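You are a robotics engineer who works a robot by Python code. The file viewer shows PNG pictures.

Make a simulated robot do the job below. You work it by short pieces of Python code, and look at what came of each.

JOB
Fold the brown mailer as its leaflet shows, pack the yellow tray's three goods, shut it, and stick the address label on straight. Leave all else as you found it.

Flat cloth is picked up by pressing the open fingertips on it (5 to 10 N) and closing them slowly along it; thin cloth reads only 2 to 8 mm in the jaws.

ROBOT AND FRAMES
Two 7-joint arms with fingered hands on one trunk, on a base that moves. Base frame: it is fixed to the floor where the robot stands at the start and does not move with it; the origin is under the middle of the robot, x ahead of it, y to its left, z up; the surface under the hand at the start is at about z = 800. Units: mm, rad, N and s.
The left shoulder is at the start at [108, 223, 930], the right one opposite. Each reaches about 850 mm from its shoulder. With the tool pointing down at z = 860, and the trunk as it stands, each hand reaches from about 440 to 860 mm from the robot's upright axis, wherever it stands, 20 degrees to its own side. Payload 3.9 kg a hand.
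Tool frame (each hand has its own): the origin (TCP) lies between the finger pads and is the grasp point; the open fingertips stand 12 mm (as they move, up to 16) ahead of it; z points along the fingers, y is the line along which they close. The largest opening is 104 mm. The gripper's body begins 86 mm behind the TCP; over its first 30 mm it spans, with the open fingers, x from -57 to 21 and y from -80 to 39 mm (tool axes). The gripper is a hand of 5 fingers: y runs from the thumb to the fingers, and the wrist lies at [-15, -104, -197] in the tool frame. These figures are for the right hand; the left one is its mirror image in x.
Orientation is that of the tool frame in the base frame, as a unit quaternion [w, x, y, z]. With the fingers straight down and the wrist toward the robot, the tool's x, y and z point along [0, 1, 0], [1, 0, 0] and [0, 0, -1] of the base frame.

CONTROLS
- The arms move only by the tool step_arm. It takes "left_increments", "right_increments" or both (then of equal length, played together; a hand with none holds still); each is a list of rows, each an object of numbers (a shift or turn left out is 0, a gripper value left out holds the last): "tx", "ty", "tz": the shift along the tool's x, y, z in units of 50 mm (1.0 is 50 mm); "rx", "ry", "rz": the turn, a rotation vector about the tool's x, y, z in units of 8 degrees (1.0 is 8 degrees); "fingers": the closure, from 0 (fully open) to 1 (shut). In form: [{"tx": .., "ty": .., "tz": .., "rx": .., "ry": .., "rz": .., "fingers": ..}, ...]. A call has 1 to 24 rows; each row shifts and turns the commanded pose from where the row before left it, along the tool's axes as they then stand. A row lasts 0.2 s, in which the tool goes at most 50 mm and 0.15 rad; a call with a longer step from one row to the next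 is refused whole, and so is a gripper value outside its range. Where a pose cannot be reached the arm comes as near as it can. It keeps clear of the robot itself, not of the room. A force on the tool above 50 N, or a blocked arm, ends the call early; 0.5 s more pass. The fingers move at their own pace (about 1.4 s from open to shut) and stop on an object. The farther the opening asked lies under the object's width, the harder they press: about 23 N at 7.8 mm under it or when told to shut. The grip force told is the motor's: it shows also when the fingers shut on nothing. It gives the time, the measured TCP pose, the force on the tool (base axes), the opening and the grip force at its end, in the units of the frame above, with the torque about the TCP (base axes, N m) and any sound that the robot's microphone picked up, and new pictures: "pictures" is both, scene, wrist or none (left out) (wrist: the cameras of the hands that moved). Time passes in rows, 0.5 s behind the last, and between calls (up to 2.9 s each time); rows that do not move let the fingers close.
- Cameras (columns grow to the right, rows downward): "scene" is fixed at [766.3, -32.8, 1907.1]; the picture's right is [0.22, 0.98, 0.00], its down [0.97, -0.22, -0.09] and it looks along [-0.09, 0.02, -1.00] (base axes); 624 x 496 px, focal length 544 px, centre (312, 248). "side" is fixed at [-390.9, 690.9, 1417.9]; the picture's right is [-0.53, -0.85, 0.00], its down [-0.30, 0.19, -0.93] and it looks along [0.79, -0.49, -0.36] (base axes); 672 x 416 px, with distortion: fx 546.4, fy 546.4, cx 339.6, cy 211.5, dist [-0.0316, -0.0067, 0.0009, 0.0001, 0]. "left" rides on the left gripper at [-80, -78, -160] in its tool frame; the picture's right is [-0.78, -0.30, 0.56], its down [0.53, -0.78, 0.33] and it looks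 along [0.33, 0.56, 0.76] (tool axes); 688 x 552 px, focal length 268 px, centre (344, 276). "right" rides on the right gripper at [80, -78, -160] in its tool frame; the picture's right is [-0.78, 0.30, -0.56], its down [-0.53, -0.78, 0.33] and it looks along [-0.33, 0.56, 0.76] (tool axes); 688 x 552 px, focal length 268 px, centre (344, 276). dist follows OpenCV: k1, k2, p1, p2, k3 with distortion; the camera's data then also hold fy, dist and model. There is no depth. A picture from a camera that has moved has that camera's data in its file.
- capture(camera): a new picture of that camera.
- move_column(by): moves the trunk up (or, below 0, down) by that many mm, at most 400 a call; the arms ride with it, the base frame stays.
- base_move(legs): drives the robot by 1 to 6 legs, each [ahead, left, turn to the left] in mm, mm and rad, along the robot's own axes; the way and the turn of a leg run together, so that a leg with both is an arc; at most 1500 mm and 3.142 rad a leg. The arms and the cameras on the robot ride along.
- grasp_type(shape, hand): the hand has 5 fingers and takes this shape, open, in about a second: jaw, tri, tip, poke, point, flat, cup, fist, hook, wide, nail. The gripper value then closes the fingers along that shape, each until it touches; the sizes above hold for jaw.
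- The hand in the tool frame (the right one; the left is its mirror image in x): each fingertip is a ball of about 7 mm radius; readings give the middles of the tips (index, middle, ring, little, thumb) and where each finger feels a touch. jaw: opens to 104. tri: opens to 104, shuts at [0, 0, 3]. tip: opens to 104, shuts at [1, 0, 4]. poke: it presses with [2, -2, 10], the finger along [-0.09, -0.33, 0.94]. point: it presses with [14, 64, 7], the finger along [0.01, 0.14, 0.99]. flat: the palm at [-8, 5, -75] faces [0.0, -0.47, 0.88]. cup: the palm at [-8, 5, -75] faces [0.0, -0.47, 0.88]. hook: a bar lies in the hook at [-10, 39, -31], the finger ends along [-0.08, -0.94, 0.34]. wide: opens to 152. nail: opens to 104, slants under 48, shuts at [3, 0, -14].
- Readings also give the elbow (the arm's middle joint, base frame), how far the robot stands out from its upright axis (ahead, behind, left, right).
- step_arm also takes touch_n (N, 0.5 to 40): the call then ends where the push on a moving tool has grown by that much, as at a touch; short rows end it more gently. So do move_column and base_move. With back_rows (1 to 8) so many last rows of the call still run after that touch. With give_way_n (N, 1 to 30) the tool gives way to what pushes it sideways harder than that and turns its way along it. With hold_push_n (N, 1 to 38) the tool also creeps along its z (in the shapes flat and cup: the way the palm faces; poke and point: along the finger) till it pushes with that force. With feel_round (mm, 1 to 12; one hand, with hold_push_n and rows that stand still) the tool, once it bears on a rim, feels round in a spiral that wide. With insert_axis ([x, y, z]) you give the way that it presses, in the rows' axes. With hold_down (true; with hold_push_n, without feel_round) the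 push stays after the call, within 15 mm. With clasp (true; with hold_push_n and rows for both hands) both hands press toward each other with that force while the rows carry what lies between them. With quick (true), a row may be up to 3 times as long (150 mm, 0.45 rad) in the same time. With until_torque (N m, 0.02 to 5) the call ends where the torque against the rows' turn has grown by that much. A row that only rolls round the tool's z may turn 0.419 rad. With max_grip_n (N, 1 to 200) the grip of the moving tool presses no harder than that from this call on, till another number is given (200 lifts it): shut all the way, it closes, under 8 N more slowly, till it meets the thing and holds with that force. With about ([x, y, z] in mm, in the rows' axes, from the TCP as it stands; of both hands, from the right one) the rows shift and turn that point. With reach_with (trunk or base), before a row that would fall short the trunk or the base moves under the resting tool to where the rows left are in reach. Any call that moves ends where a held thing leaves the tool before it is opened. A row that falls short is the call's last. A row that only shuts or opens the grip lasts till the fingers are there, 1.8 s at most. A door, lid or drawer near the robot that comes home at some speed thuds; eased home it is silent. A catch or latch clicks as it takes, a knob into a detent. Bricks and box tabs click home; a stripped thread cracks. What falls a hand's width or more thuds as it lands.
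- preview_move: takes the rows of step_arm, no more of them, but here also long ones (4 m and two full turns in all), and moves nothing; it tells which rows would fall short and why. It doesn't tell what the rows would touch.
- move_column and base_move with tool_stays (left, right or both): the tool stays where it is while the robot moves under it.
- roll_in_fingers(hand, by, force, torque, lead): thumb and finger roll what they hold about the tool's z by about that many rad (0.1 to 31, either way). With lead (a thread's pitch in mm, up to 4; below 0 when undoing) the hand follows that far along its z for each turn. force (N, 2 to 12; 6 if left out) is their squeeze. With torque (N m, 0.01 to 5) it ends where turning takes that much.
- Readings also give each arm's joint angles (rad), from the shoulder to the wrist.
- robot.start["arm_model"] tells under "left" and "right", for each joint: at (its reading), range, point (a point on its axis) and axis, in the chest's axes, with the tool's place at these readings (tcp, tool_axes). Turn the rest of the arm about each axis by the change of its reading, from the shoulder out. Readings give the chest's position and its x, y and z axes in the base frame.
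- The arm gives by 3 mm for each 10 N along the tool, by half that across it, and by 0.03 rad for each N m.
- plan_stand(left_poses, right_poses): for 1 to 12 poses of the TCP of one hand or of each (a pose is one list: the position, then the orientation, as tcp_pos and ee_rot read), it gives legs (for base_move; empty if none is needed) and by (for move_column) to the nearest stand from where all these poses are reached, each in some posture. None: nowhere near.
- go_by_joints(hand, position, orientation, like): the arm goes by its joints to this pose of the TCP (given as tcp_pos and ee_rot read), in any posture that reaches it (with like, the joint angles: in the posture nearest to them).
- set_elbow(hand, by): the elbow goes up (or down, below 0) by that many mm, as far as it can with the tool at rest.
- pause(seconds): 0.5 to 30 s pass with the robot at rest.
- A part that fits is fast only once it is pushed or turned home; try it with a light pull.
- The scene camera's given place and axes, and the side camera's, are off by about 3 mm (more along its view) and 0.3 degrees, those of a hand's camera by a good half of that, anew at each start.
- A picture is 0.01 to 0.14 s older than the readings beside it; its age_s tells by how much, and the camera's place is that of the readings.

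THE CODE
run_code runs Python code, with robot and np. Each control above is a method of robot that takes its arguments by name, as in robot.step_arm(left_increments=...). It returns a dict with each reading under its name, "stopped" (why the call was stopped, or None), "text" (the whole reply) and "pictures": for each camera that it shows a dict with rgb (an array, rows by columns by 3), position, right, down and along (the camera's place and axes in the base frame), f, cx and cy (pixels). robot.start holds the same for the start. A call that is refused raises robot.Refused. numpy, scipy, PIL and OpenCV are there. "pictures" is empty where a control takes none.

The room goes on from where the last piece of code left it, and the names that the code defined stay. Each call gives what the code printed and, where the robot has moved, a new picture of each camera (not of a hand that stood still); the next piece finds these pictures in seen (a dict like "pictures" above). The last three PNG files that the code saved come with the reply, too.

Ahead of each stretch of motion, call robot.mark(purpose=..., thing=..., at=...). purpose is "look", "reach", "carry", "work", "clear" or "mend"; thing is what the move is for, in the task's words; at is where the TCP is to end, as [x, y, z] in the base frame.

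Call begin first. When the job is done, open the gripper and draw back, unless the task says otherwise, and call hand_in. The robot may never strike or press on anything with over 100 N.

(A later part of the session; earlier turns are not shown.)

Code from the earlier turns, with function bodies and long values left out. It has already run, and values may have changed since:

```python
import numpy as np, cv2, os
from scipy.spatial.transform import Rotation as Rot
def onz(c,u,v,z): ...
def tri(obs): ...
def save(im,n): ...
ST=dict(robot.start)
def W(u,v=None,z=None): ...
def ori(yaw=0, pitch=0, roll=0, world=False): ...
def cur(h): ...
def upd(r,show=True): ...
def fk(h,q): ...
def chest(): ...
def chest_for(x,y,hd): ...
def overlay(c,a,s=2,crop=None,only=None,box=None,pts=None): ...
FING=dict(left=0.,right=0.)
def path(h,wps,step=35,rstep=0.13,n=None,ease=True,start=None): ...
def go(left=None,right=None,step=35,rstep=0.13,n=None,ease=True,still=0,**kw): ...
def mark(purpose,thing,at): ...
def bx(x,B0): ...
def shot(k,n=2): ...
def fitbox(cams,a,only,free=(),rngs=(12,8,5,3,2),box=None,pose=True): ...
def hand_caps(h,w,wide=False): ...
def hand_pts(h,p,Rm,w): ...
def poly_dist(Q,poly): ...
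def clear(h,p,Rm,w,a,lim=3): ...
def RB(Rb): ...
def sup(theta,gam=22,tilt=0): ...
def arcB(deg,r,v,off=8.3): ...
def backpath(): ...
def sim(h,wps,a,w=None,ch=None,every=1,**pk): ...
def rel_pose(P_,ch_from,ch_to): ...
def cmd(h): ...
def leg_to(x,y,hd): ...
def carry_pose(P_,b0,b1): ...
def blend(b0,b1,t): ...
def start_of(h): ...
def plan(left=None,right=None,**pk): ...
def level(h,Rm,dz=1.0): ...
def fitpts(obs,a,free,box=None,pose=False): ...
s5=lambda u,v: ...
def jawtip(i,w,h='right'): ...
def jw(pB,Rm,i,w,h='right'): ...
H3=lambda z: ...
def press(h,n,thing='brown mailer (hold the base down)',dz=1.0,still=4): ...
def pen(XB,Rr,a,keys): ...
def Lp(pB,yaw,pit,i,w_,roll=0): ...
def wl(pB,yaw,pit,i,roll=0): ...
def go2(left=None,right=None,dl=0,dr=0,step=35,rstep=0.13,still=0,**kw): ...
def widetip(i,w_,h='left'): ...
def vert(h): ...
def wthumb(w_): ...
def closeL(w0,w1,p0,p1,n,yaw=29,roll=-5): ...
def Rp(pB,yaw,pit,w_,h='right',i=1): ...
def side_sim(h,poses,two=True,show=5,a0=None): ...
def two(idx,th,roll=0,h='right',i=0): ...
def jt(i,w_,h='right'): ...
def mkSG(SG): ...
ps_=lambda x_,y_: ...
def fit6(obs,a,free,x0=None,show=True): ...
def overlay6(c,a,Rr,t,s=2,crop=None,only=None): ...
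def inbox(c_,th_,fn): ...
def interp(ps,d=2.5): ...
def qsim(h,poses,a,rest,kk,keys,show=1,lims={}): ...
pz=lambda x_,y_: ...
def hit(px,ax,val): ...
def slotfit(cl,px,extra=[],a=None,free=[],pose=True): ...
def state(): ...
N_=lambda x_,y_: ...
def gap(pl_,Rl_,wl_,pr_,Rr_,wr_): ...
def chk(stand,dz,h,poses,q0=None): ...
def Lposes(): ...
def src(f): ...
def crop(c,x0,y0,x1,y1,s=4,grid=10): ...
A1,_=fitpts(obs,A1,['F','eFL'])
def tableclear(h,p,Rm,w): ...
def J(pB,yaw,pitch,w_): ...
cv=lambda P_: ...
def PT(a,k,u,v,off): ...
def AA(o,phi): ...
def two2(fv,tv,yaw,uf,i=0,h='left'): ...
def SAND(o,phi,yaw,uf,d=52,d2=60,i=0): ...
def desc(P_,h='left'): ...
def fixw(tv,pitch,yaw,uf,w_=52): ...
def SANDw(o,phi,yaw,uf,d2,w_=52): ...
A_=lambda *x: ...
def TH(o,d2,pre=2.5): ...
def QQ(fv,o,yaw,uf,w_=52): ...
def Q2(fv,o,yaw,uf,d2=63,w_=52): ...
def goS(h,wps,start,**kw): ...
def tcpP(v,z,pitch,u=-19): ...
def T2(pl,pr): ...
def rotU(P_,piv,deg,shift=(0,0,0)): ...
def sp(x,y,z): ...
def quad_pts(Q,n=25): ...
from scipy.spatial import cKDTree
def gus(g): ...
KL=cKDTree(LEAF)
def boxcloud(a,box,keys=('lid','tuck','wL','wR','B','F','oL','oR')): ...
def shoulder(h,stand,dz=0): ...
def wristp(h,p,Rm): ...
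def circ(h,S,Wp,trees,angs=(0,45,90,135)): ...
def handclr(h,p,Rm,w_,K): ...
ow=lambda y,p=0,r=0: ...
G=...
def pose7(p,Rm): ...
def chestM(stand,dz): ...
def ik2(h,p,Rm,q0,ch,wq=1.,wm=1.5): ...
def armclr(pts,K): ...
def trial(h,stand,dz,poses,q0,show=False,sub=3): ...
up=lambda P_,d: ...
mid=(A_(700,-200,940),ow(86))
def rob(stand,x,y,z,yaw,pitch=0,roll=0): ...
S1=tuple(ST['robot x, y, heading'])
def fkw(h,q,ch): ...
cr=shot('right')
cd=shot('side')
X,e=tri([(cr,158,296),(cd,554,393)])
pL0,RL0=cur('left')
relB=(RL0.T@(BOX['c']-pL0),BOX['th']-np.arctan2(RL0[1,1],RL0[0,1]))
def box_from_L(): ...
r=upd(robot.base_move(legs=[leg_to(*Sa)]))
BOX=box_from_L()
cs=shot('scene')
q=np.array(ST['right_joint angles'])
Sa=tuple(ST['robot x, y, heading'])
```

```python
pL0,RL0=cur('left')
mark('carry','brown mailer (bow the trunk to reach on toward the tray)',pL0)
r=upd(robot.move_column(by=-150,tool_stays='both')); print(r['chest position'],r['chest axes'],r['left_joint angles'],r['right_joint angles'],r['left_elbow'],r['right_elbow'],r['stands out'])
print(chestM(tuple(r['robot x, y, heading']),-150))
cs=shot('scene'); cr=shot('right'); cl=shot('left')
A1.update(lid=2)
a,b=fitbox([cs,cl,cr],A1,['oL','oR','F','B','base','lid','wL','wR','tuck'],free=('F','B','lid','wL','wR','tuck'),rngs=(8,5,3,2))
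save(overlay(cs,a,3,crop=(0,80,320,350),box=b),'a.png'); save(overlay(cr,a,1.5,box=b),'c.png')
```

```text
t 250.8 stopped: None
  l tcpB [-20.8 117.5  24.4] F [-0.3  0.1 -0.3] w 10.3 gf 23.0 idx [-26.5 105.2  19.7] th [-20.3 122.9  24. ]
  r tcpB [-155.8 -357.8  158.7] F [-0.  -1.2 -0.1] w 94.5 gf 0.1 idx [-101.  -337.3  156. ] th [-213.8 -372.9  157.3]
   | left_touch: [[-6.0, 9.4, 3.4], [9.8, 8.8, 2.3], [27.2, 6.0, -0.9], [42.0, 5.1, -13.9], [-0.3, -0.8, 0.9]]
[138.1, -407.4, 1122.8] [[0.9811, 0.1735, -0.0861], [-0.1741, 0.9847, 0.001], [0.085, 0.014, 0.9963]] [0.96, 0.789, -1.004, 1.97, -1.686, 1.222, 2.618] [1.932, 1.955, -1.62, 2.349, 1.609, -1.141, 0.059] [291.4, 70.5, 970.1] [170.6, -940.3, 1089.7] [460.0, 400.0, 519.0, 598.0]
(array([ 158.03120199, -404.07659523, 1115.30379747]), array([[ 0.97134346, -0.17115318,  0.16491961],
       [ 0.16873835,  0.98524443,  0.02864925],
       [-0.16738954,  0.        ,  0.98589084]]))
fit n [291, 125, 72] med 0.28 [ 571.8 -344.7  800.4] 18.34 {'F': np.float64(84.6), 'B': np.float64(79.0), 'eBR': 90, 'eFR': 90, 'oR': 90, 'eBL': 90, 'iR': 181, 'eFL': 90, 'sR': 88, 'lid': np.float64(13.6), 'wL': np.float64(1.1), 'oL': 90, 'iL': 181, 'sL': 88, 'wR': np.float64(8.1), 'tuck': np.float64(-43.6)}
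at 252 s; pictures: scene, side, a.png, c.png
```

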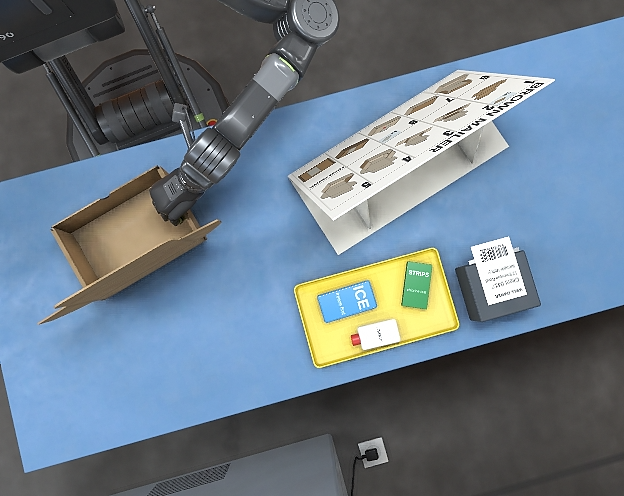

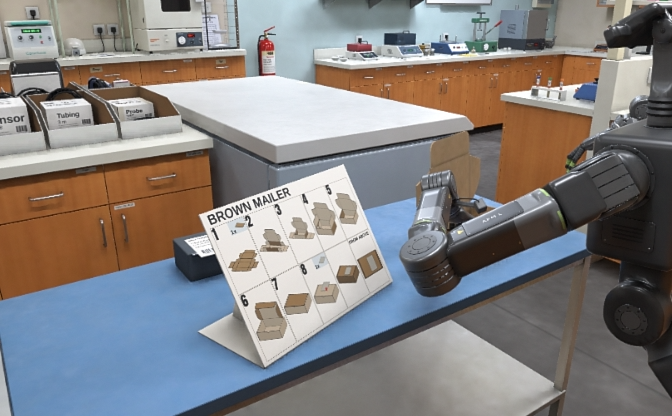

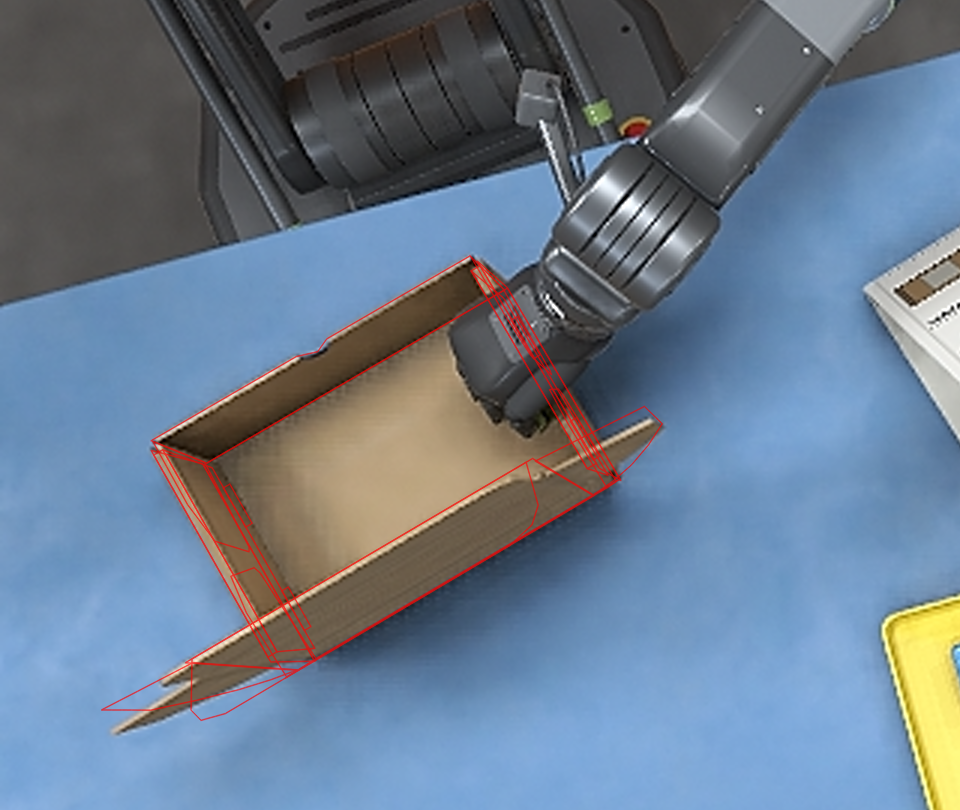

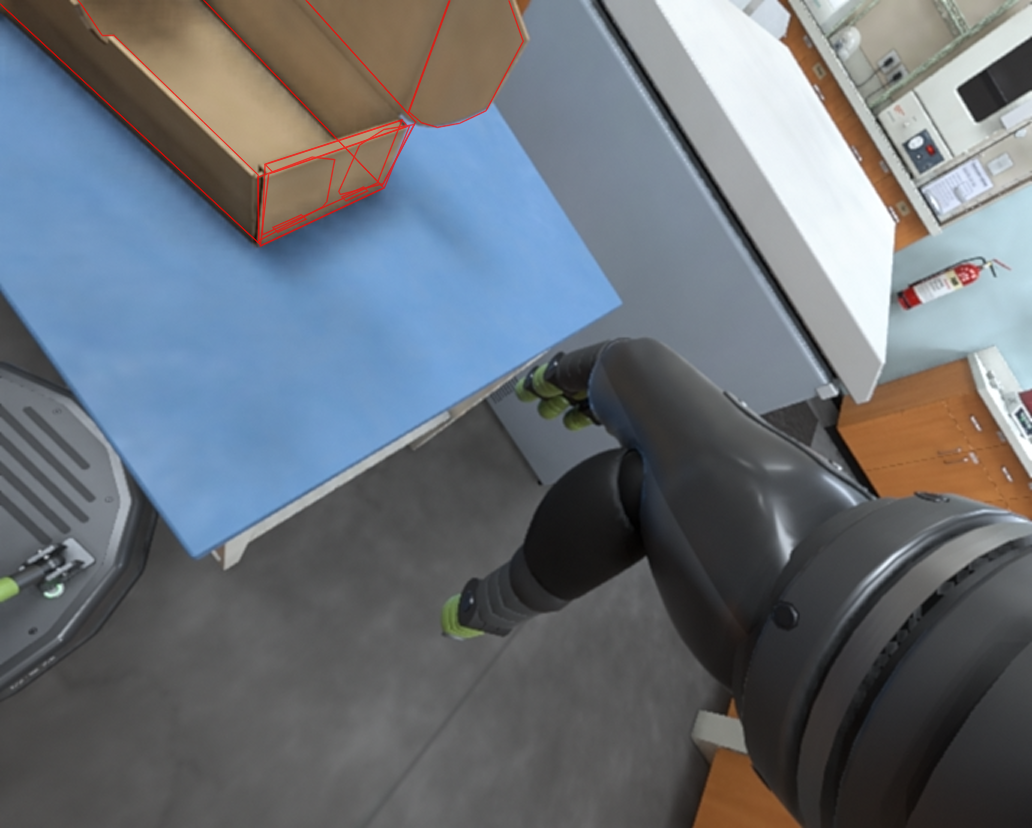

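```python
BOX=dict(c=A_(571.5,-344.8,800.4),th=np.radians(18.2)); A1.update(F=84.5,B=85,lid=3,wL=2,wR=4,tuck=0)
def chestM(stand,dz=0):
    cp,cR=chest_for(*stand); return cp+[0,0,dz],cR
B2_=dict(c=A_(645,-440,800.4),th=np.radians(-20)); KB=cKDTree(boxcloud(A1,B2_))
pl,Rl=cur('left'); dth=B2_['th']-BOX['th']; Rz=Rot.from_euler('z',dth).as_matrix(); Lend=(B2_['c']+Rz@(pl-BOX['c'])-[0,0,1.],Rz@Rl); print(Lend[0].round())
print(trial('left',Sa,0,[(pl,Rl),Lend,up(Lend,90)],ST['left_joint angles'],show=True))
chn=chest(); qU=ik2('left',*up(Lend,90),np.array([1.7,.3,-1.5,1.1,-1,1.4,1.8]),chn)[0]
LT=(390,190,960,-15); pLT=rob(Sa,*LT); qT,e,pts,m=ik2('left',*pLT,np.array([1.2,1.3,-1.3,2.,1.0,-1,0]),chn,wq=.3); print(qU.round(2),qT.round(2),e,pts[3].round())
for t in np.linspace(0,1,7):
    p,Rm=fkw('left',qU*(1-t)+qT*t,chn); print('    ',p.round(),'z-axis',Rm[:,2].round(2),'y',Rm[:,1].round(2),handclr('left',p,Rm,60,KB),handclr('left',p,Rm,60,KL))
put=(A_(645,-440,815),ow(70))
for S2 in((150,-175,np.radians(42)),(150,-160,np.radians(46))):
    print(trial('right',S2,0,[rob(S2,310,-380,960,20),(A_(720,-100,950),ow(90)),G['ice'],mid,up(put,110),put,up(put,110),mid,G['bot'],up(G['str'],60),G['str']],ST['right_joint angles'],show=True))
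```

```text
[ 666. -322.  824.]
   [ 515. -239.  825.] 0.0 [ 1.1  0.8 -1.1  2.  -1.6  1.1  2.6] elbow [293.  77. 993.] [np.float64(136.0), np.float64(201.0)]
   [ 666. -322.  824.] 0.0 [ 1.4  0.1 -1.4  0.8 -1.2  1.5  1.6] elbow [ 448. -109. 1047.] [np.float64(107.0), np.float64(55.0)]
   [ 666. -322.  914.] 0.0 [ 1.6  0.1 -1.6  0.9 -1.   1.5  1.7] elbow [ 453.  -96. 1113.] [np.float64(147.0), np.float64(67.0)]
[0.02, 0.38, 0.79, 107.0, 55.0]
[ 1.64  0.15 -1.57  0.87 -0.95  1.49  1.67] [ 1.61  1.14 -1.37  2.42  1.13 -1.35  1.05] 0.020082707167271865 [ 237.  131. 1118.]
     [ 666. -322.  914.] z-axis [ 0.    0.01 -1.  ] y [-0.41 -0.91 -0.01] ('idx', 43) ('cam', 223)
     [ 688. -388.  986.] z-axis [ 0.21 -0.46 -0.87] y [-0.27 -0.88  0.4 ] ('lit', 23) ('wrist', 211)
     [ 710. -392. 1077.] z-axis [ 0.42 -0.66 -0.62] y [-0.05 -0.7   0.71] ('ring', 20) ('wrist', 189)
     [ 725. -343. 1125.] z-axis [ 0.59 -0.62 -0.52] y [ 0.26 -0.46  0.85] ('th', 62) ('wrist', 182)
     [ 708. -276. 1105.] z-axis [ 0.62 -0.46 -0.64] y [ 0.6  -0.26  0.76] ('idx', 98) ('wrist', 197)
     [ 632. -213. 1034.] z-axis [ 0.41 -0.26 -0.87] y [ 0.88 -0.14  0.45] ('idx', 147) ('palm', 181)
     [ 491. -153.  960.] z-axis [-0.  0. -1.] y [ 1.   -0.09 -0.  ] ('idx', 173) ('lit', 134)
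   [ 635. -250.  960.] 0.0 [ 1.6  2.  -1.4  2.4  1.6 -1.   0.1] elbow [ 459. -616. 1125.] [np.float64(356.0), np.float64(133.0)]
   [ 720. -100.  950.] 0.0 [ 1.5  1.3 -1.3  1.8  1.8 -1.1 -0.4] elbow [ 612. -478. 1106.] [np.float64(223.0), np.float64(54.0)]
   [792.  39. 815.] 0.0 [ 1.3  0.7 -1.2  1.1  1.7 -1.  -0.7] elbow [ 642. -313. 1028.] [np.float64(144.0), np.float64(45.0)]
   [ 700. -200.  940.] 0.0 [ 1.2  1.6 -1.1  2.   1.9 -1.  -0.5] elbow [ 545. -561. 1132.] [np.float64(171.0), np.float64(41.0)]
   [ 645. -440.  925.] 0.0 [ 1.6  2.3 -1.5  2.   2.1 -1.1 -0.9] elbow [ 338. -643. 1133.] [np.float64(382.0), np.float64(40.0)]
   [ 645. -440.  815.] 0.0 [ 1.6  2.3 -1.9  1.9  2.1 -0.8 -1.1] elbow [ 360. -642. 1125.] [np.float64(401.0), np.float64(28.0)]
   [ 645. -440.  925.] 0.0 [ 1.6  2.3 -1.6  2.   2.1 -1.1 -0.9] elbow [ 337. -644. 1128.] [np.float64(401.0), np.float64(30.0)]
   [ 700. -200.  940.] 0.0 [ 1.5  1.6 -1.4  2.   1.9 -1.  -0.5] elbow [ 545. -561. 1123.] [np.float64(308.0), np.float64(40.0)]
   [868.  78. 822.] 0.0 [ 1.4  0.5 -1.2  0.7  1.6 -0.9 -0.9] elbow [ 637. -243. 1043.] [np.float64(132.0), np.float64(39.0)]
   [791. 181. 875.] 0.0 [ 1.4  0.3 -1.1  0.5  1.5 -1.1 -0.4] elbow [ 612. -163. 1063.] [np.float64(47.0), np.float64(127.0)]
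   [791. 181. 815.] 0.1 [ 1.4  0.2 -1.   0.4  1.5 -1.  -0.5] elbow [ 596. -145. 1040.] [np.float64(40.0), np.float64(169.0)]
[0.05, 0.23, 0.37, 40.0, 28.0]
   [ 639. -201.  960.] 0.0 [ 1.6  2.  -1.4  2.4  1.6 -1.   0.1] elbow [ 489. -578. 1125.] [np.float64(310.0), np.float64(133.0)]
   [ 720. -100.  950.] 0.0 [ 1.5  1.5 -1.3  1.9  1.8 -1.1 -0.4] elbow [ 605. -476. 1115.] [np.float64(223.0), np.float64(59.0)]
   [792.  39. 815.] 0.0 [ 1.2  0.9 -1.2  1.2  1.7 -1.  -0.7] elbow [ 652. -319. 1035.] [np.float64(144.0), np.float64(46.0)]
   [ 700. -200.  940.] 0.0 [ 1.2  1.8 -1.2  2.   2.  -1.  -0.6] elbow [ 530. -550. 1154.] [np.float64(171.0), np.float64(44.0)]
   [ 645. -440.  925.] 0.0 [ 1.7  2.5 -1.6  2.   2.1 -1.2 -1. ] elbow [ 329. -616. 1119.] [np.float64(376.0), np.float64(40.0)]
   [ 645. -440.  815.] 0.0 [ 1.6  2.4 -1.9  1.9  2.1 -0.9 -1.2] elbow [ 352. -616. 1126.] [np.float64(376.0), np.float64(28.0)]
   [ 645. -440.  925.] 0.0 [ 1.6  2.5 -1.6  2.   2.1 -1.2 -1. ] elbow [ 329. -616. 1129.] [np.float64(376.0), np.float64(30.0)]
   [ 700. -200.  940.] 0.0 [ 1.5  1.8 -1.4  2.   1.9 -1.  -0.6] elbow [ 531. -552. 1128.] [np.float64(308.0), np.float64(40.0)]
   [868.  78. 822.] 0.0 [ 1.3  0.7 -1.3  0.9  1.6 -0.9 -0.8] elbow [ 654. -258. 1045.] [np.float64(139.0), np.float64(43.0)]
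   [791. 181. 875.] 0.0 [ 1.4  0.5 -1.1  0.8  1.5 -1.1 -0.2] elbow [ 640. -185. 1052.] [np.float64(61.0), np.float64(103.0)]
   [791. 181. 815.] 0.0 [ 1.3  0.5 -1.   0.7  1.5 -1.  -0.3] elbow [ 628. -176. 1019.] [np.float64(60.0), np.float64(136.0)]
[0.02, 0.11, 0.73, 60.0, 28.0]
at 252 s; pictures: none, as the robot has not moved
```

```python
B2_=dict(c=A_(648,-452,800.4),th=np.radians(-22)); KB=cKDTree(boxcloud(A1,B2_))
pl,Rl=cur('left'); dth=B2_['th']-BOX['th']; Rz=Rot.from_euler('z',dth).as_matrix(); Lend=(B2_['c']+Rz@(pl-BOX['c'])-[0,0,1.],Rz@Rl); print(Lend[0].round())
LT=(400,120,940,-80,10); pLT=rob(Sa,*LT)
wpL=[Lend,up(Lend,50),(Lend[0]+A_(-25,15,100),Lend[1]),pLT]
print(trial('left',Sa,0,[(pl,Rl)]+wpL,ST['left_joint angles'],show=True))
rows,_=path('left',wpL,step=45); print(len(rows),robot.preview_move(left_increments=rows)['text'][:300])
S2=(150,-165,np.radians(44.5))
for t in np.linspace(0,1,6):
    s=tuple(np.array(Sa)*(1-t)+np.array(S2)*t); pr=rob(s,310,-380,960,20); pl_=rob(s,*LT)
    print(pr[0].round(),handclr('right',*pr,104,KB),pl_[0].round(),handclr('left',*pl_,60,KB),handclr('left',*pl_,60,KL),trial('left',s,0,[pl_],[1.7,.9,-1.6,2.2,-1.4,.9,2.8],sub=1)[3:])
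```

```text
[ 673. -335.  824.]
   [ 515. -239.  825.] 0.0 [ 1.1  0.8 -1.1  2.  -1.6  1.1  2.6] elbow [293.  77. 993.] [np.float64(136.0), np.float64(211.0)]
   [ 673. -335.  824.] 0.0 [ 1.4  0.  -1.4  0.7 -1.2  1.5  1.5] elbow [ 453. -134. 1051.] [np.float64(110.0), np.float64(55.0)]
   [ 673. -335.  874.] 0.0 [ 1.6  0.1 -1.5  0.7 -1.   1.5  1.6] elbow [ 458. -123. 1090.] [np.float64(161.0), np.float64(61.0)]
   [ 648. -320.  924.] 0.0 [ 1.7  0.2 -1.6  1.  -0.9  1.5  1.7] elbow [ 448.  -79. 1126.] [np.float64(163.0), np.float64(96.0)]
   [ 512. -221.  940.] 0.0 [ 1.7  1.1 -1.6  2.1 -1.2  0.8  2.6] elbow [ 261.  122. 1127.] [np.float64(141.0), np.float64(204.0)]
[0.03, 0.38, 0.67, 110.0, 55.0]
17 every row is in reach
left fingertips at the last pose, as now bent (base frame): [[514.0, -234.0, 936.0], [528.0, -228.0, 937.0], [543.0, -221.0, 941.0], [557.0, -213.0, 952.0], [512.0, -214.0, 936.0]]
[ 509. -729.  960.] ('mid', 107) [ 512. -221.  940.] ('ring', 109) ('wrist', 174) [172.0, 313.0]
[ 548. -633.  960.] ('lit', 33) [ 489. -129.  940.] ('mid', 189) ('th', 128) [172.0, 388.0]
[ 580. -534.  960.] ('lit', 48) [461. -40. 940.] ('idx', 277) ('lit', 86) [183.0, 468.0]
[ 606. -431.  960.] ('lit', 67) [429.  45. 940.] ('idx', 365) ('lit', 83) [199.0, 548.0]
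[ 625. -326.  960.] ('th', 77) [392. 126. 940.] ('idx', 453) ('lit', 89) [219.0, 627.0]
[ 637. -219.  960.] ('th', 86) [351. 201. 940.] ('idx', 539) ('ring', 98) [242.0, 669.0]
at 254 s; pictures: scene, side
```

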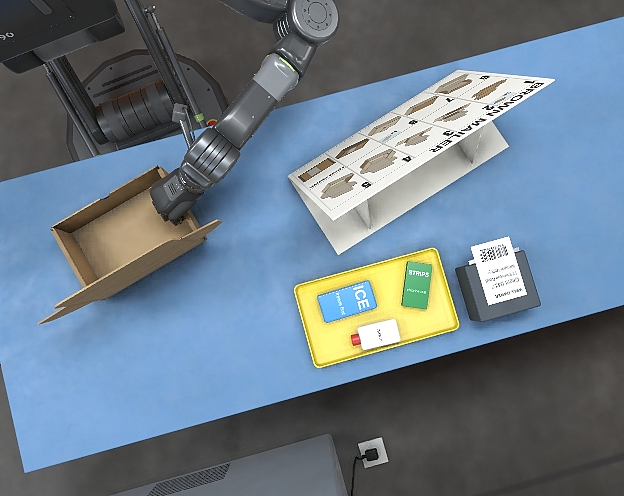

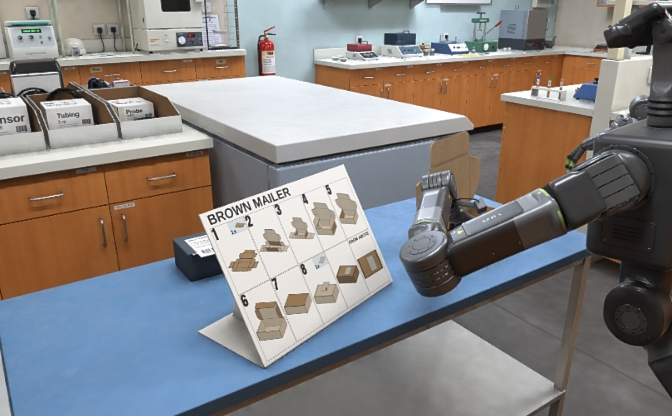

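```python
mark('carry','brown mailer (to its packing place)',Lend[0])
r=go(left=[Lend],step=22,rstep=.08)
BOX=dict(B2_); state()
cs=shot('scene'); cr=shot('right'); cl=shot('left')
a,b=fitbox([cs,cl,cr],A1,['oL','oR','F','base','B'],free=('F',),rngs=(10,6,3,2))
save(overlay(cs,a,3,crop=(0,140,260,400),box=b),'a.png'); save(overlay(cl,a,1.5,box=b),'b.png'); save(overlay(cr,a,1.5,box=b),'c.png')
```

```text
t 256.3 stopped: None
  l tcpB [ 99.2 -19.9  21.8] F [0.3 1.6 2.3] w 10.2 gf 22.7 idx [ 86.2 -26.2  17.9] th [101.6 -15.1  21.8]
  r tcpB [-177.6 -350.9  157. ] F [0. 0. 0.] w 94.5 gf 0.1 idx [-121.9 -332.9  154.3] th [-236.2 -363.3  155.7]
   | left_touch: [[-7.0, 8.7, 4.7], [8.8, 6.8, 3.3], [26.9, 5.5, -0.3], -, [-0.1, -0.7, 0.2]]
   | left joints allow a turn about the tool's z of: [0.175, -1.047]
left tcp [-22.5 119.6  21.8] yaw -94.6 pitch -0.6 roll -0.4 [array([-28., 106.,  18.]), array([-14., 106.,  18.]), array([  4., 107.,  23.]), array([ 19., 107.,  34.]), array([-24., 125.,  22.])]
right tcp [ -20.2 -311.9  157. ] yaw 52.1 pitch 0.1 roll 0.2 [array([  11., -262.,  154.]), array([  24., -272.,  154.]), array([  39., -282.,  156.]), array([  49., -294.,  176.]), array([ -57., -359.,  156.])]
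fit n [101, 120, 155] med 0.34 [ 649.7 -452.1  800.4] -19.26 {'F': np.float64(86.3), 'B': 85, 'eBR': 90, 'eFR': 90, 'oR': 90, 'eBL': 90, 'iR': 181, 'eFL': 90, 'sR': 88, 'lid': 3, 'wL': 2, 'oL': 90, 'iL': 181, 'sL': 88, 'wR': 4, 'tuck': 0}
at 257 s; pictures: scene, left, side, a.png, b.png, c.png
```

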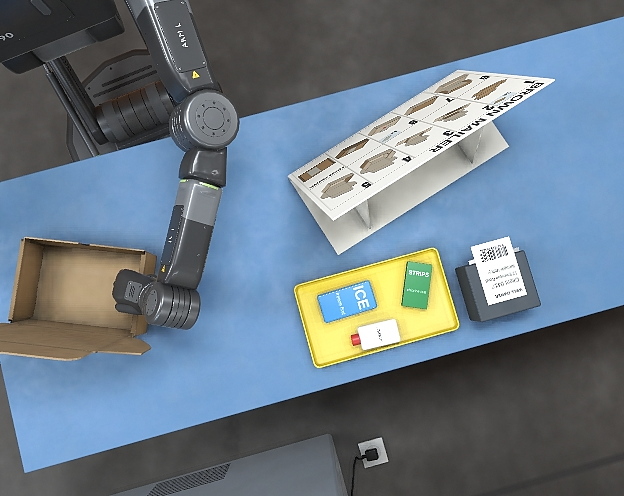

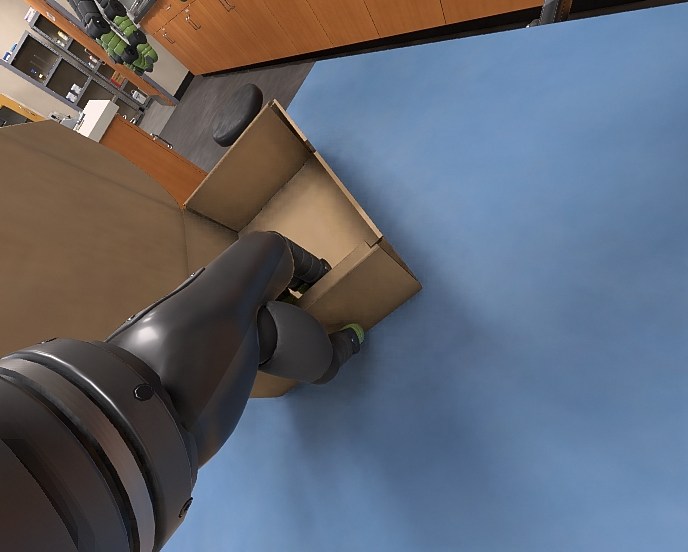

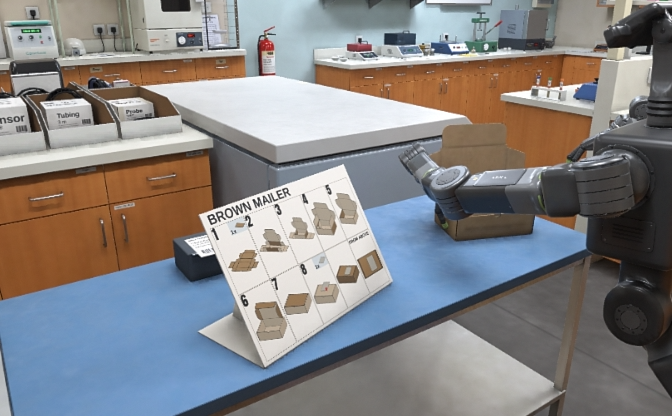

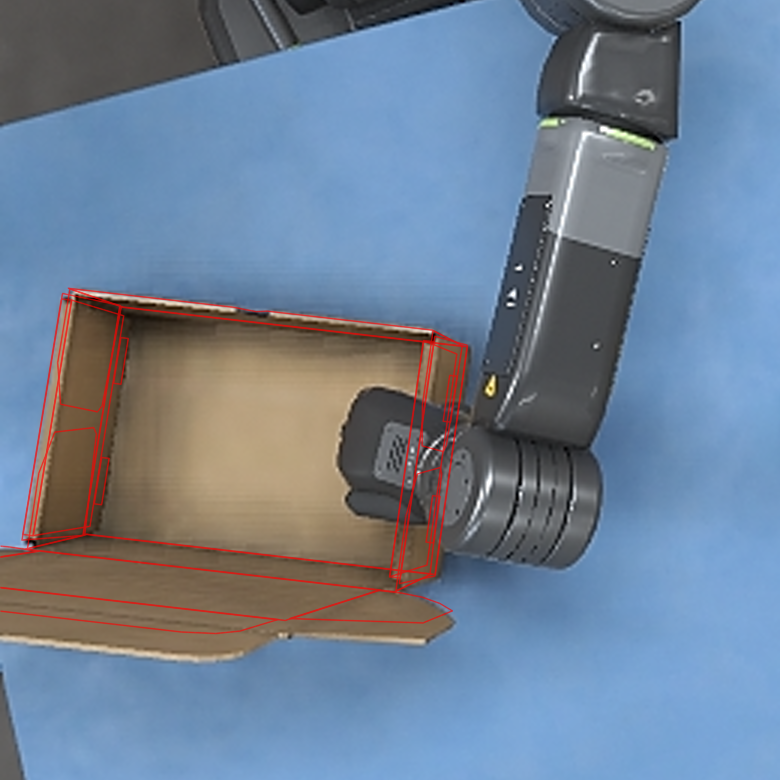

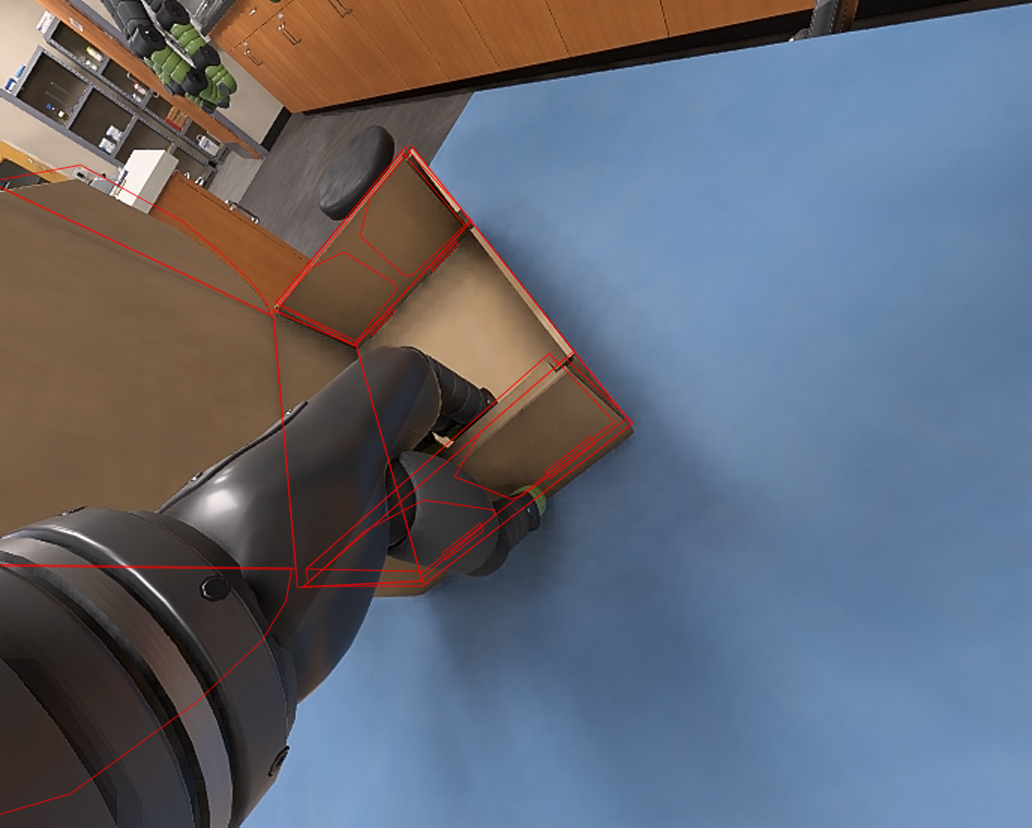

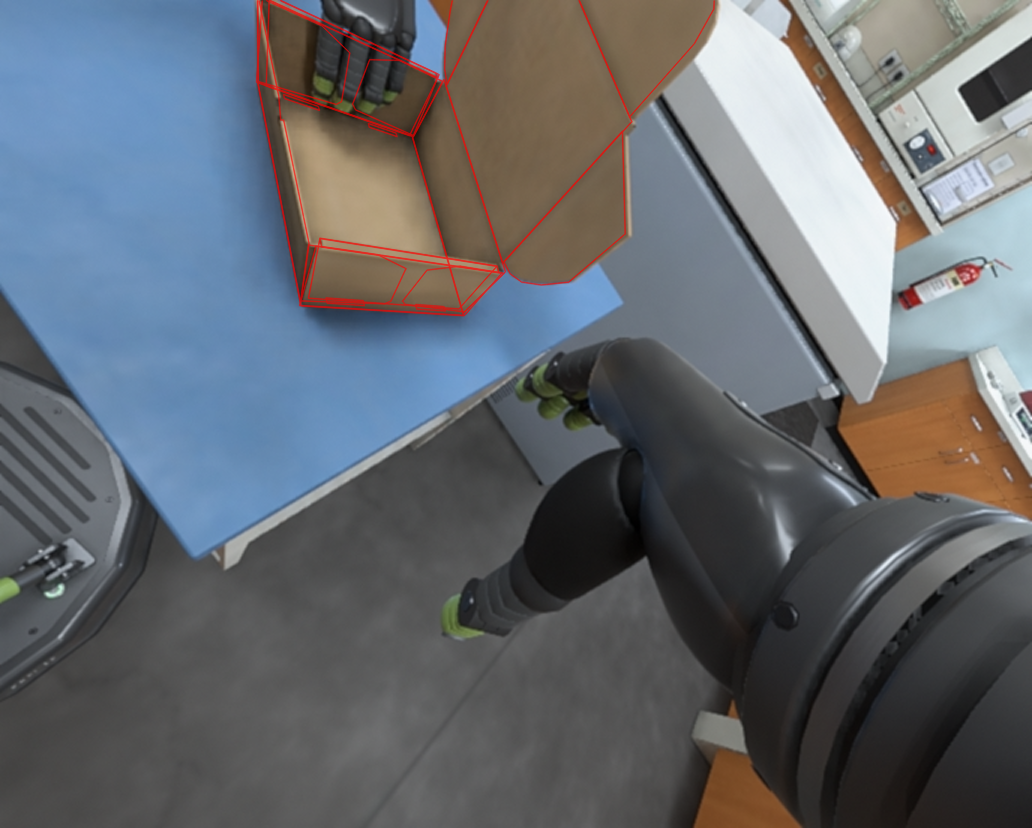

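```python
BOX=dict(c=A_(649.8,-451.5,800.4),th=np.radians(-19.4)); KB=cKDTree(boxcloud(A1,BOX))
pl,Rl=cur('left'); f45=1-45/104
wpL=[(W(-24,118,65),Rl),(W(-45,124,115),ori(-85,4)),pLT]
FING['left']=f45
rows=[{'fingers':f45,'tx':0.}]+path('left',wpL,step=40)[0]
mark('clear','brown mailer (let go of the left wall)',pLT[0])
r=upd(robot.step_arm(left_increments=rows)); print(r['left_joint angles'],r['left_elbow'])
cs=shot('scene'); cr=shot('right'); cl=shot('left')
a,b=fitbox([cs,cl,cr],A1,['oL','oR','F','base','B','lid','wL','wR'],free=('F','B','lid','wL','wR'),rngs=(5,3,2))
save(overlay(cs,a,3,crop=(0,140,260,400),box=b),'a.png'); save(overlay(cl,a,1.5,box=b),'b.png'); save(crop(cr,150,0,400,230,4),'c.png')
```

```text
t 261.5 stopped: None
  l tcpB [-207.   169.6  139.3] F [-0.7  0.8  0.2] w 44.9 gf 0.0 idx [-191.9  142.8  140.7] th [-225.5  192.1  131.3]
  r tcpB [ -36.4 -311.8  157.3] F [-0.9 -0.2  0.7] w 94.5 gf 0.0 idx [  -3.2 -263.6  154.6] th [ -75.2 -357.4  155.9]
   | left joints allow a turn about the tool's z of: [5.76, -0.175]
[1.025, 0.922, -0.794, 2.091, -1.468, 1.204, 2.728] [267.0, 99.9, 1006.2]
fit n [149, 99, 187] med 0.69 [ 651.3 -451.8  800.4] -19.17 {'F': np.float64(85.8), 'B': np.float64(87.0), 'eBR': 90, 'eFR': 90, 'oR': 90, 'eBL': 90, 'iR': 181, 'eFL': 90, 'sR': 88, 'lid': np.float64(1.9), 'wL': np.float64(-4.6), 'oL': 90, 'iL': 181, 'sL': 88, 'wR': np.float64(-5.8), 'tuck': 0}
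at 262 s; pictures: scene, left, side, a.png, b.png, c.png
```

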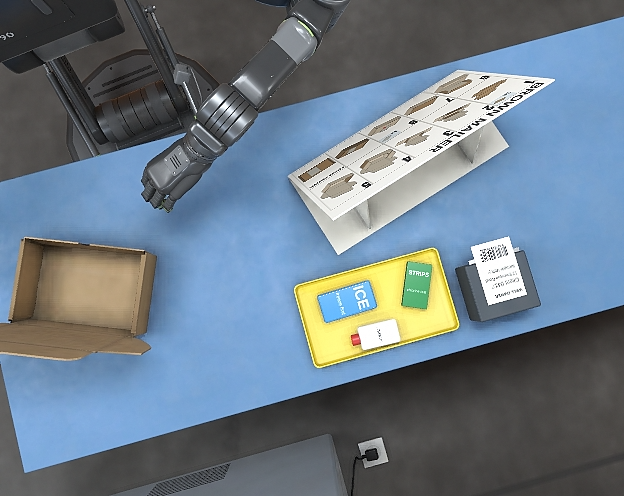

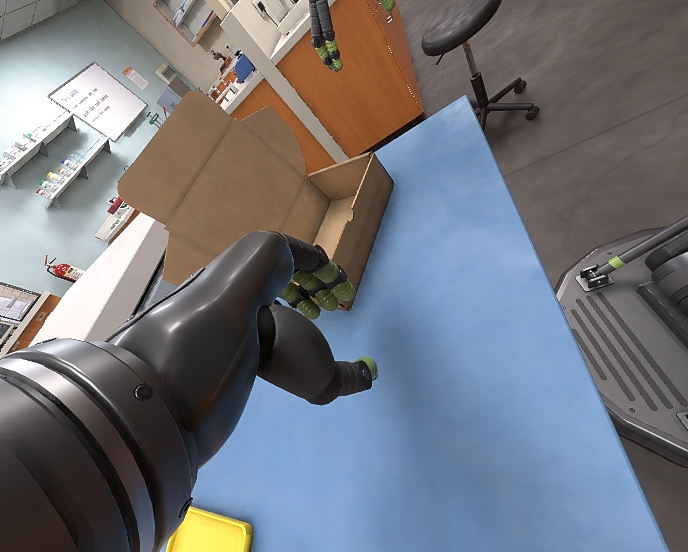

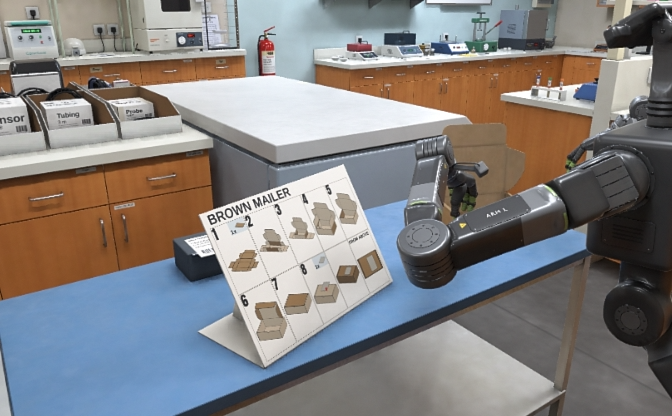

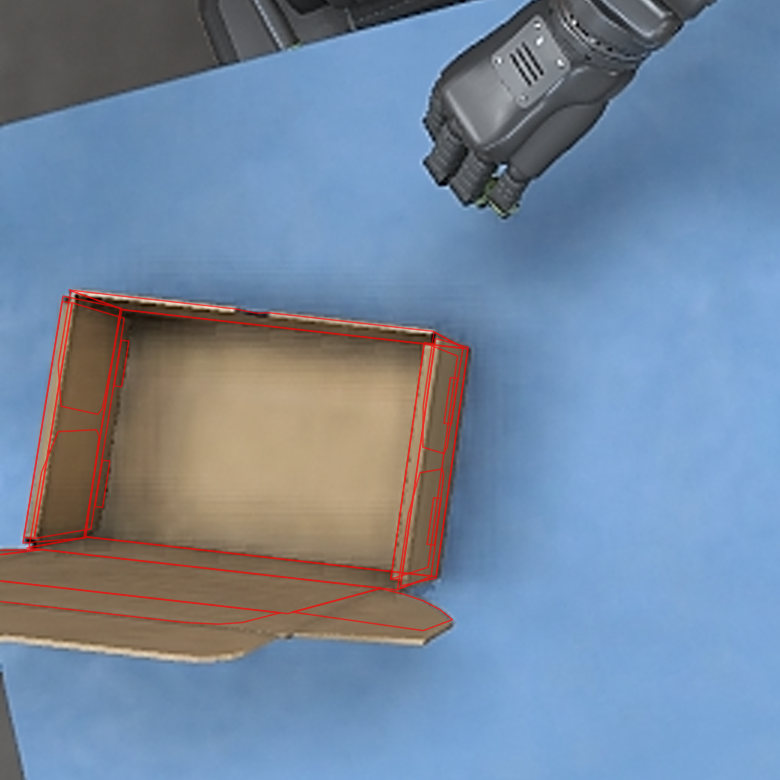

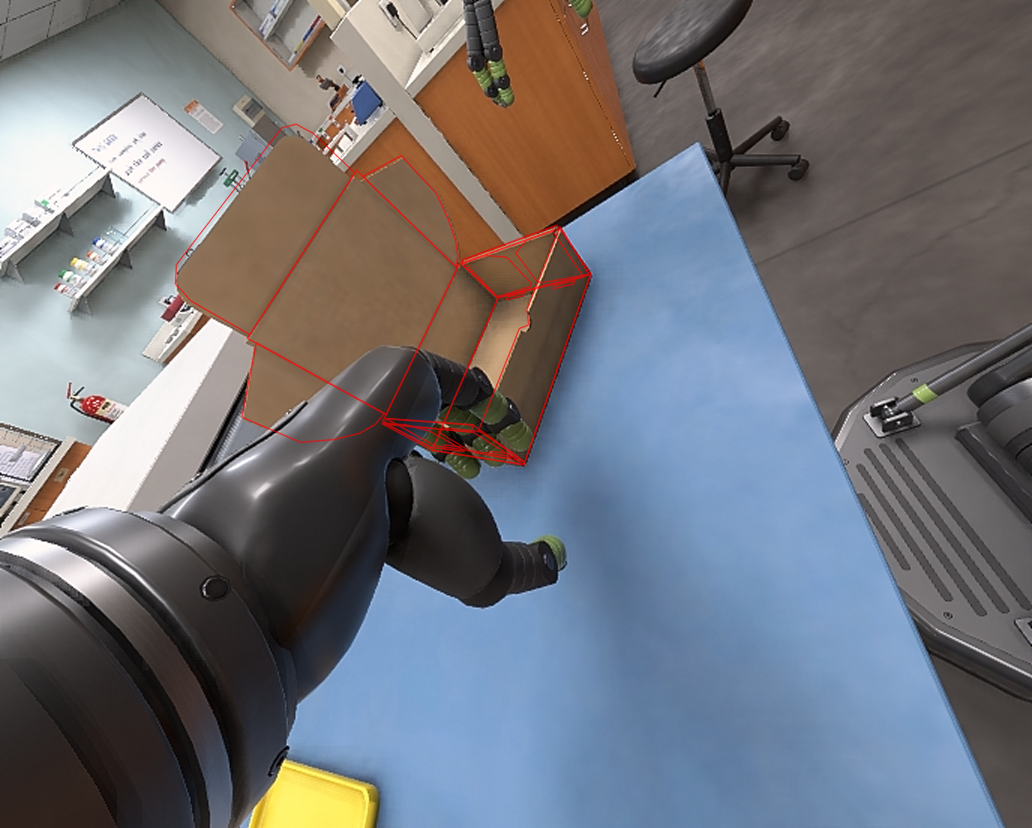

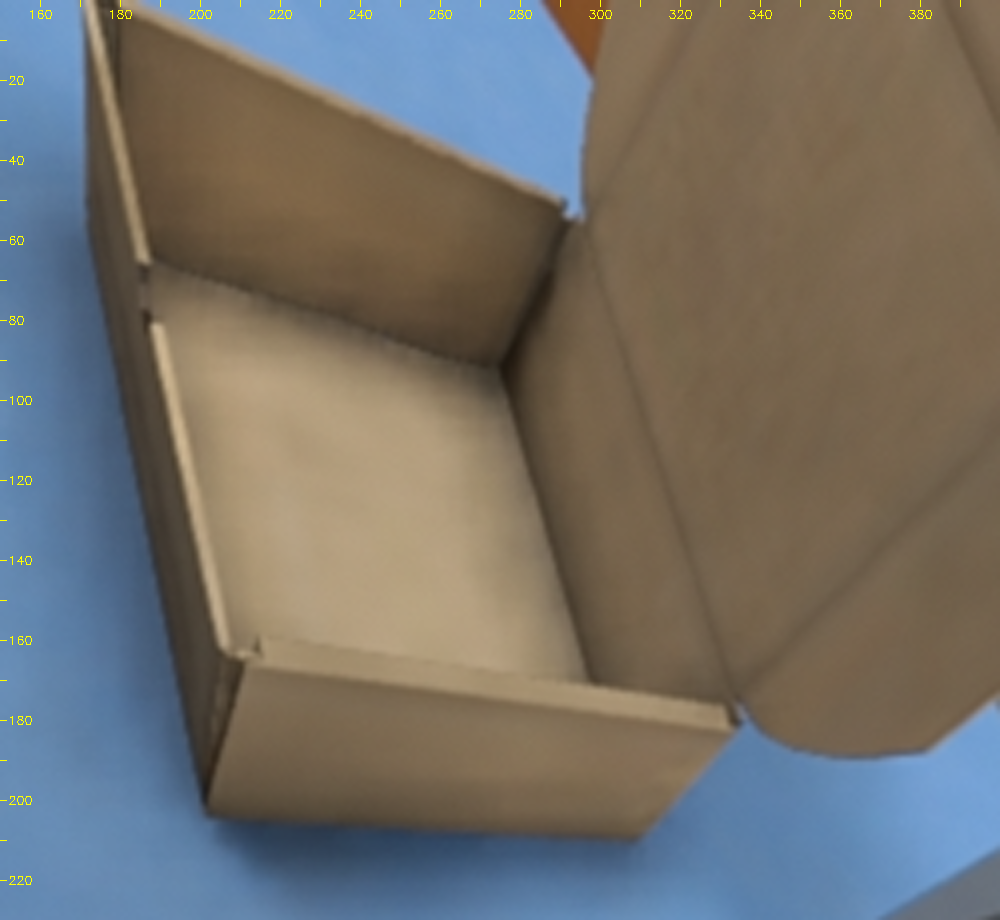

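```python
BOX=dict(b); A1.update(F=86,B=86.5,lid=0,wL=-3,wR=-3,tuck=-5); KB=cKDTree(boxcloud(A1,BOX))
def leg2(s0,s1):
    d=s1[2]-s0[2]; a=s0[2]+d/2; k=1/np.sinc(d/2/np.pi); dx,dy=s1[0]-s0[0],s1[1]-s0[1]
    return [float(k*(dx*np.cos(a)+dy*np.sin(a))),float(k*(-dx*np.sin(a)+dy*np.cos(a))),float(d)]
def drive_sim(legs,n=5,extra=None):
    s=np.array(ST['robot x, y, heading'],float); s0=s.copy(); P={h:cur(h) for h in('left','right')}; E={h:fk(h,np.array(ST[h+'_joint angles']))[2]@chest()[1].T+chest()[0] for h in P}
    for lg in legs:
        for i in range(n):
            for j in range(20):
                s=s+np.r_[Rot.from_euler('z',s[2]).as_matrix()[:2,:2]@lg[:2],lg[2]]/n/20
            Rz=Rot.from_euler('z',s[2]-s0[2]).as_matrix(); mv=lambda X:(X-[s0[0],s0[1],0])@Rz.T+[s[0],s[1],0]
            print(s[:2].round(),round(np.degrees(s[2])),*[(h[0],mv(P[h][0]).round(),handclr(h,mv(P[h][0]),Rz@P[h][1],104*(1-FING[h]),KB),handclr(h,mv(P[h][0]),Rz@P[h][1],104*(1-FING[h]),KL),armclr(mv(E[h]),KB),armclr(mv(E[h]),KL)) for h in P])
Sa=tuple(ST['robot x, y, heading']); S2=(150,-165,np.radians(44.5)); Sm=(136,-310,Sa[2])
legs=[leg2(Sa,Sm),leg2(Sm,S2)]; print(legs); drive_sim(legs,4)
print(); drive_sim([leg2(Sa,S2)],8)
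```

```text
[[13.91163521946343, 96.4420365064974, 0.0], [79.8943549649567, 124.48481112315754, 0.6046715171374766]]
[ 138. -383.] 10 ('l', array([ 510., -198.,  940.]), ('ring', 130), ('flange', 165), 329, 167) ('r', array([ 511., -709.,  958.]), ('ring', 111), ('idx', 664), 284, 668)
[ 137. -359.] 10 ('l', array([ 510., -174.,  940.]), ('ring', 148), ('flange', 150), 346, 158) ('r', array([ 511., -685.,  958.]), ('ring', 101), ('idx', 641), 276, 648)
[ 137. -334.] 10 ('l', array([ 509., -150.,  940.]), ('ring', 168), ('thP', 134), 364, 152) ('r', array([ 510., -660.,  958.]), ('lit', 95), ('idx', 617), 269, 630)
[ 136. -310.] 10 ('l', array([ 508., -125.,  940.]), ('mid', 189), ('th', 116), 382, 145) ('r', array([ 509., -636.,  958.]), ('idx', 89), ('idx', 593), 264, 611)
[ 148. -275.] 19 ('l', array([488., -36., 940.]), ('idx', 276), ('lit', 67), 460, 153) ('r', array([ 566., -541.,  958.]), ('lit', 64), ('idx', 496), 192, 553)
[ 154. -239.] 27 ('l', array([455.,  48., 940.]), ('idx', 365), ('lit', 63), 540, 172) ('r', array([ 608., -439.,  958.]), ('lit', 62), ('idx', 394), 143, 495)
[ 155. -202.] 36 ('l', array([409., 127., 940.]), ('idx', 455), ('lit', 76), 621, 203) ('r', array([ 633., -331.,  958.]), ('th', 75), ('idx', 288), 137, 431)
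[ 151. -165.] 44 ('l', array([352., 198., 940.]), ('idxP', 544), ('ring', 101), 668, 245) ('r', array([ 643., -221.,  958.]), ('th', 82), ('idx', 180), 147, 329)

[ 148. -378.] 14 ('l', array([ 505., -166.,  940.]), ('mid', 158), ('thP', 150), 355, 168) ('r', array([ 545., -675.,  958.]), ('ring', 65), ('idx', 629), 244, 647)
[ 155. -348.] 19 ('l', array([ 496., -110.,  940.]), ('mid', 209), ('th', 116), 400, 168) ('r', array([ 573., -614.,  958.]), ('lit', 35), ('idx', 569), 203, 608)
[ 160. -318.] 23 ('l', array([482., -54., 940.]), ('idx', 263), ('lit', 80), 448, 172) ('r', array([ 597., -552.,  958.]), ('lit', 33), ('idx', 507), 161, 568)
[ 163. -287.] 27 ('l', array([463.,  -0., 940.]), ('idx', 318), ('lit', 71), 497, 180) ('r', array([ 616., -487.,  958.]), ('lit', 38), ('idx', 443), 129, 528)
[ 163. -256.] 32 ('l', array([441.,  53., 940.]), ('idx', 374), ('lit', 72), 548, 191) ('r', array([ 631., -422.,  958.]), ('lit', 49), ('idx', 379), 119, 489)
[ 161. -226.] 36 ('l', array([415., 103., 940.]), ('idx', 431), ('lit', 78), 598, 205) ('r', array([ 640., -355.,  958.]), ('lit', 67), ('idx', 313), 124, 452)
[ 157. -195.] 40 ('l', array([385., 152., 940.]), ('idx', 488), ('ring', 88), 641, 223) ('r', array([ 644., -288.,  958.]), ('th', 75), ('idx', 247), 134, 391)
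[ 150. -165.] 45 ('l', array([352., 198., 940.]), ('idxP', 544), ('ring', 101), 668, 245) ('r', array([ 643., -221.,  958.]), ('th', 82), ('idx', 179), 148, 329)
at 262 s; pictures: none, as the robot has not moved
```

```python
S2=(148,-165,np.radians(44.5))
mark('reach','ice pack in the yellow tray (drive to it)',rob(S2,310,-380,960,20)[0])
r=upd(robot.base_move(legs=[leg2(Sa,S2)])); print(r['robot x, y, heading'],cur('right')[0],cur('left')[0])
cs=shot('scene'); cr=shot('right',4); cl=shot('left',4); CR1=cr; CL1=cl
save(cv2.resize(cr['rgb'],None,fx=1.5,fy=1.5,interpolation=cv2.INTER_CUBIC),'a.png')
```

```text
t 264.9 stopped: None
  l tcpB [-502.1  513.4  138.3] F [-0.2  0.7  0.1] w 44.9 gf 0.0 idx [-474.3  500.5  139.8] th [-530.3  521.   130.3]
  r tcpB [-86.4 220.3 157.7] F [ 0.3 -0.1  0.2] w 94.5 gf 0.0 idx [-86.9 278.8 154.9] th [-92.1 160.6 156.4]
[152.2, -161.6, 0.792] [ 642.  -215.4  958.1] [345.6 198.  938.7]
at 266 s; pictures: scene, right, left, side, a.png
```

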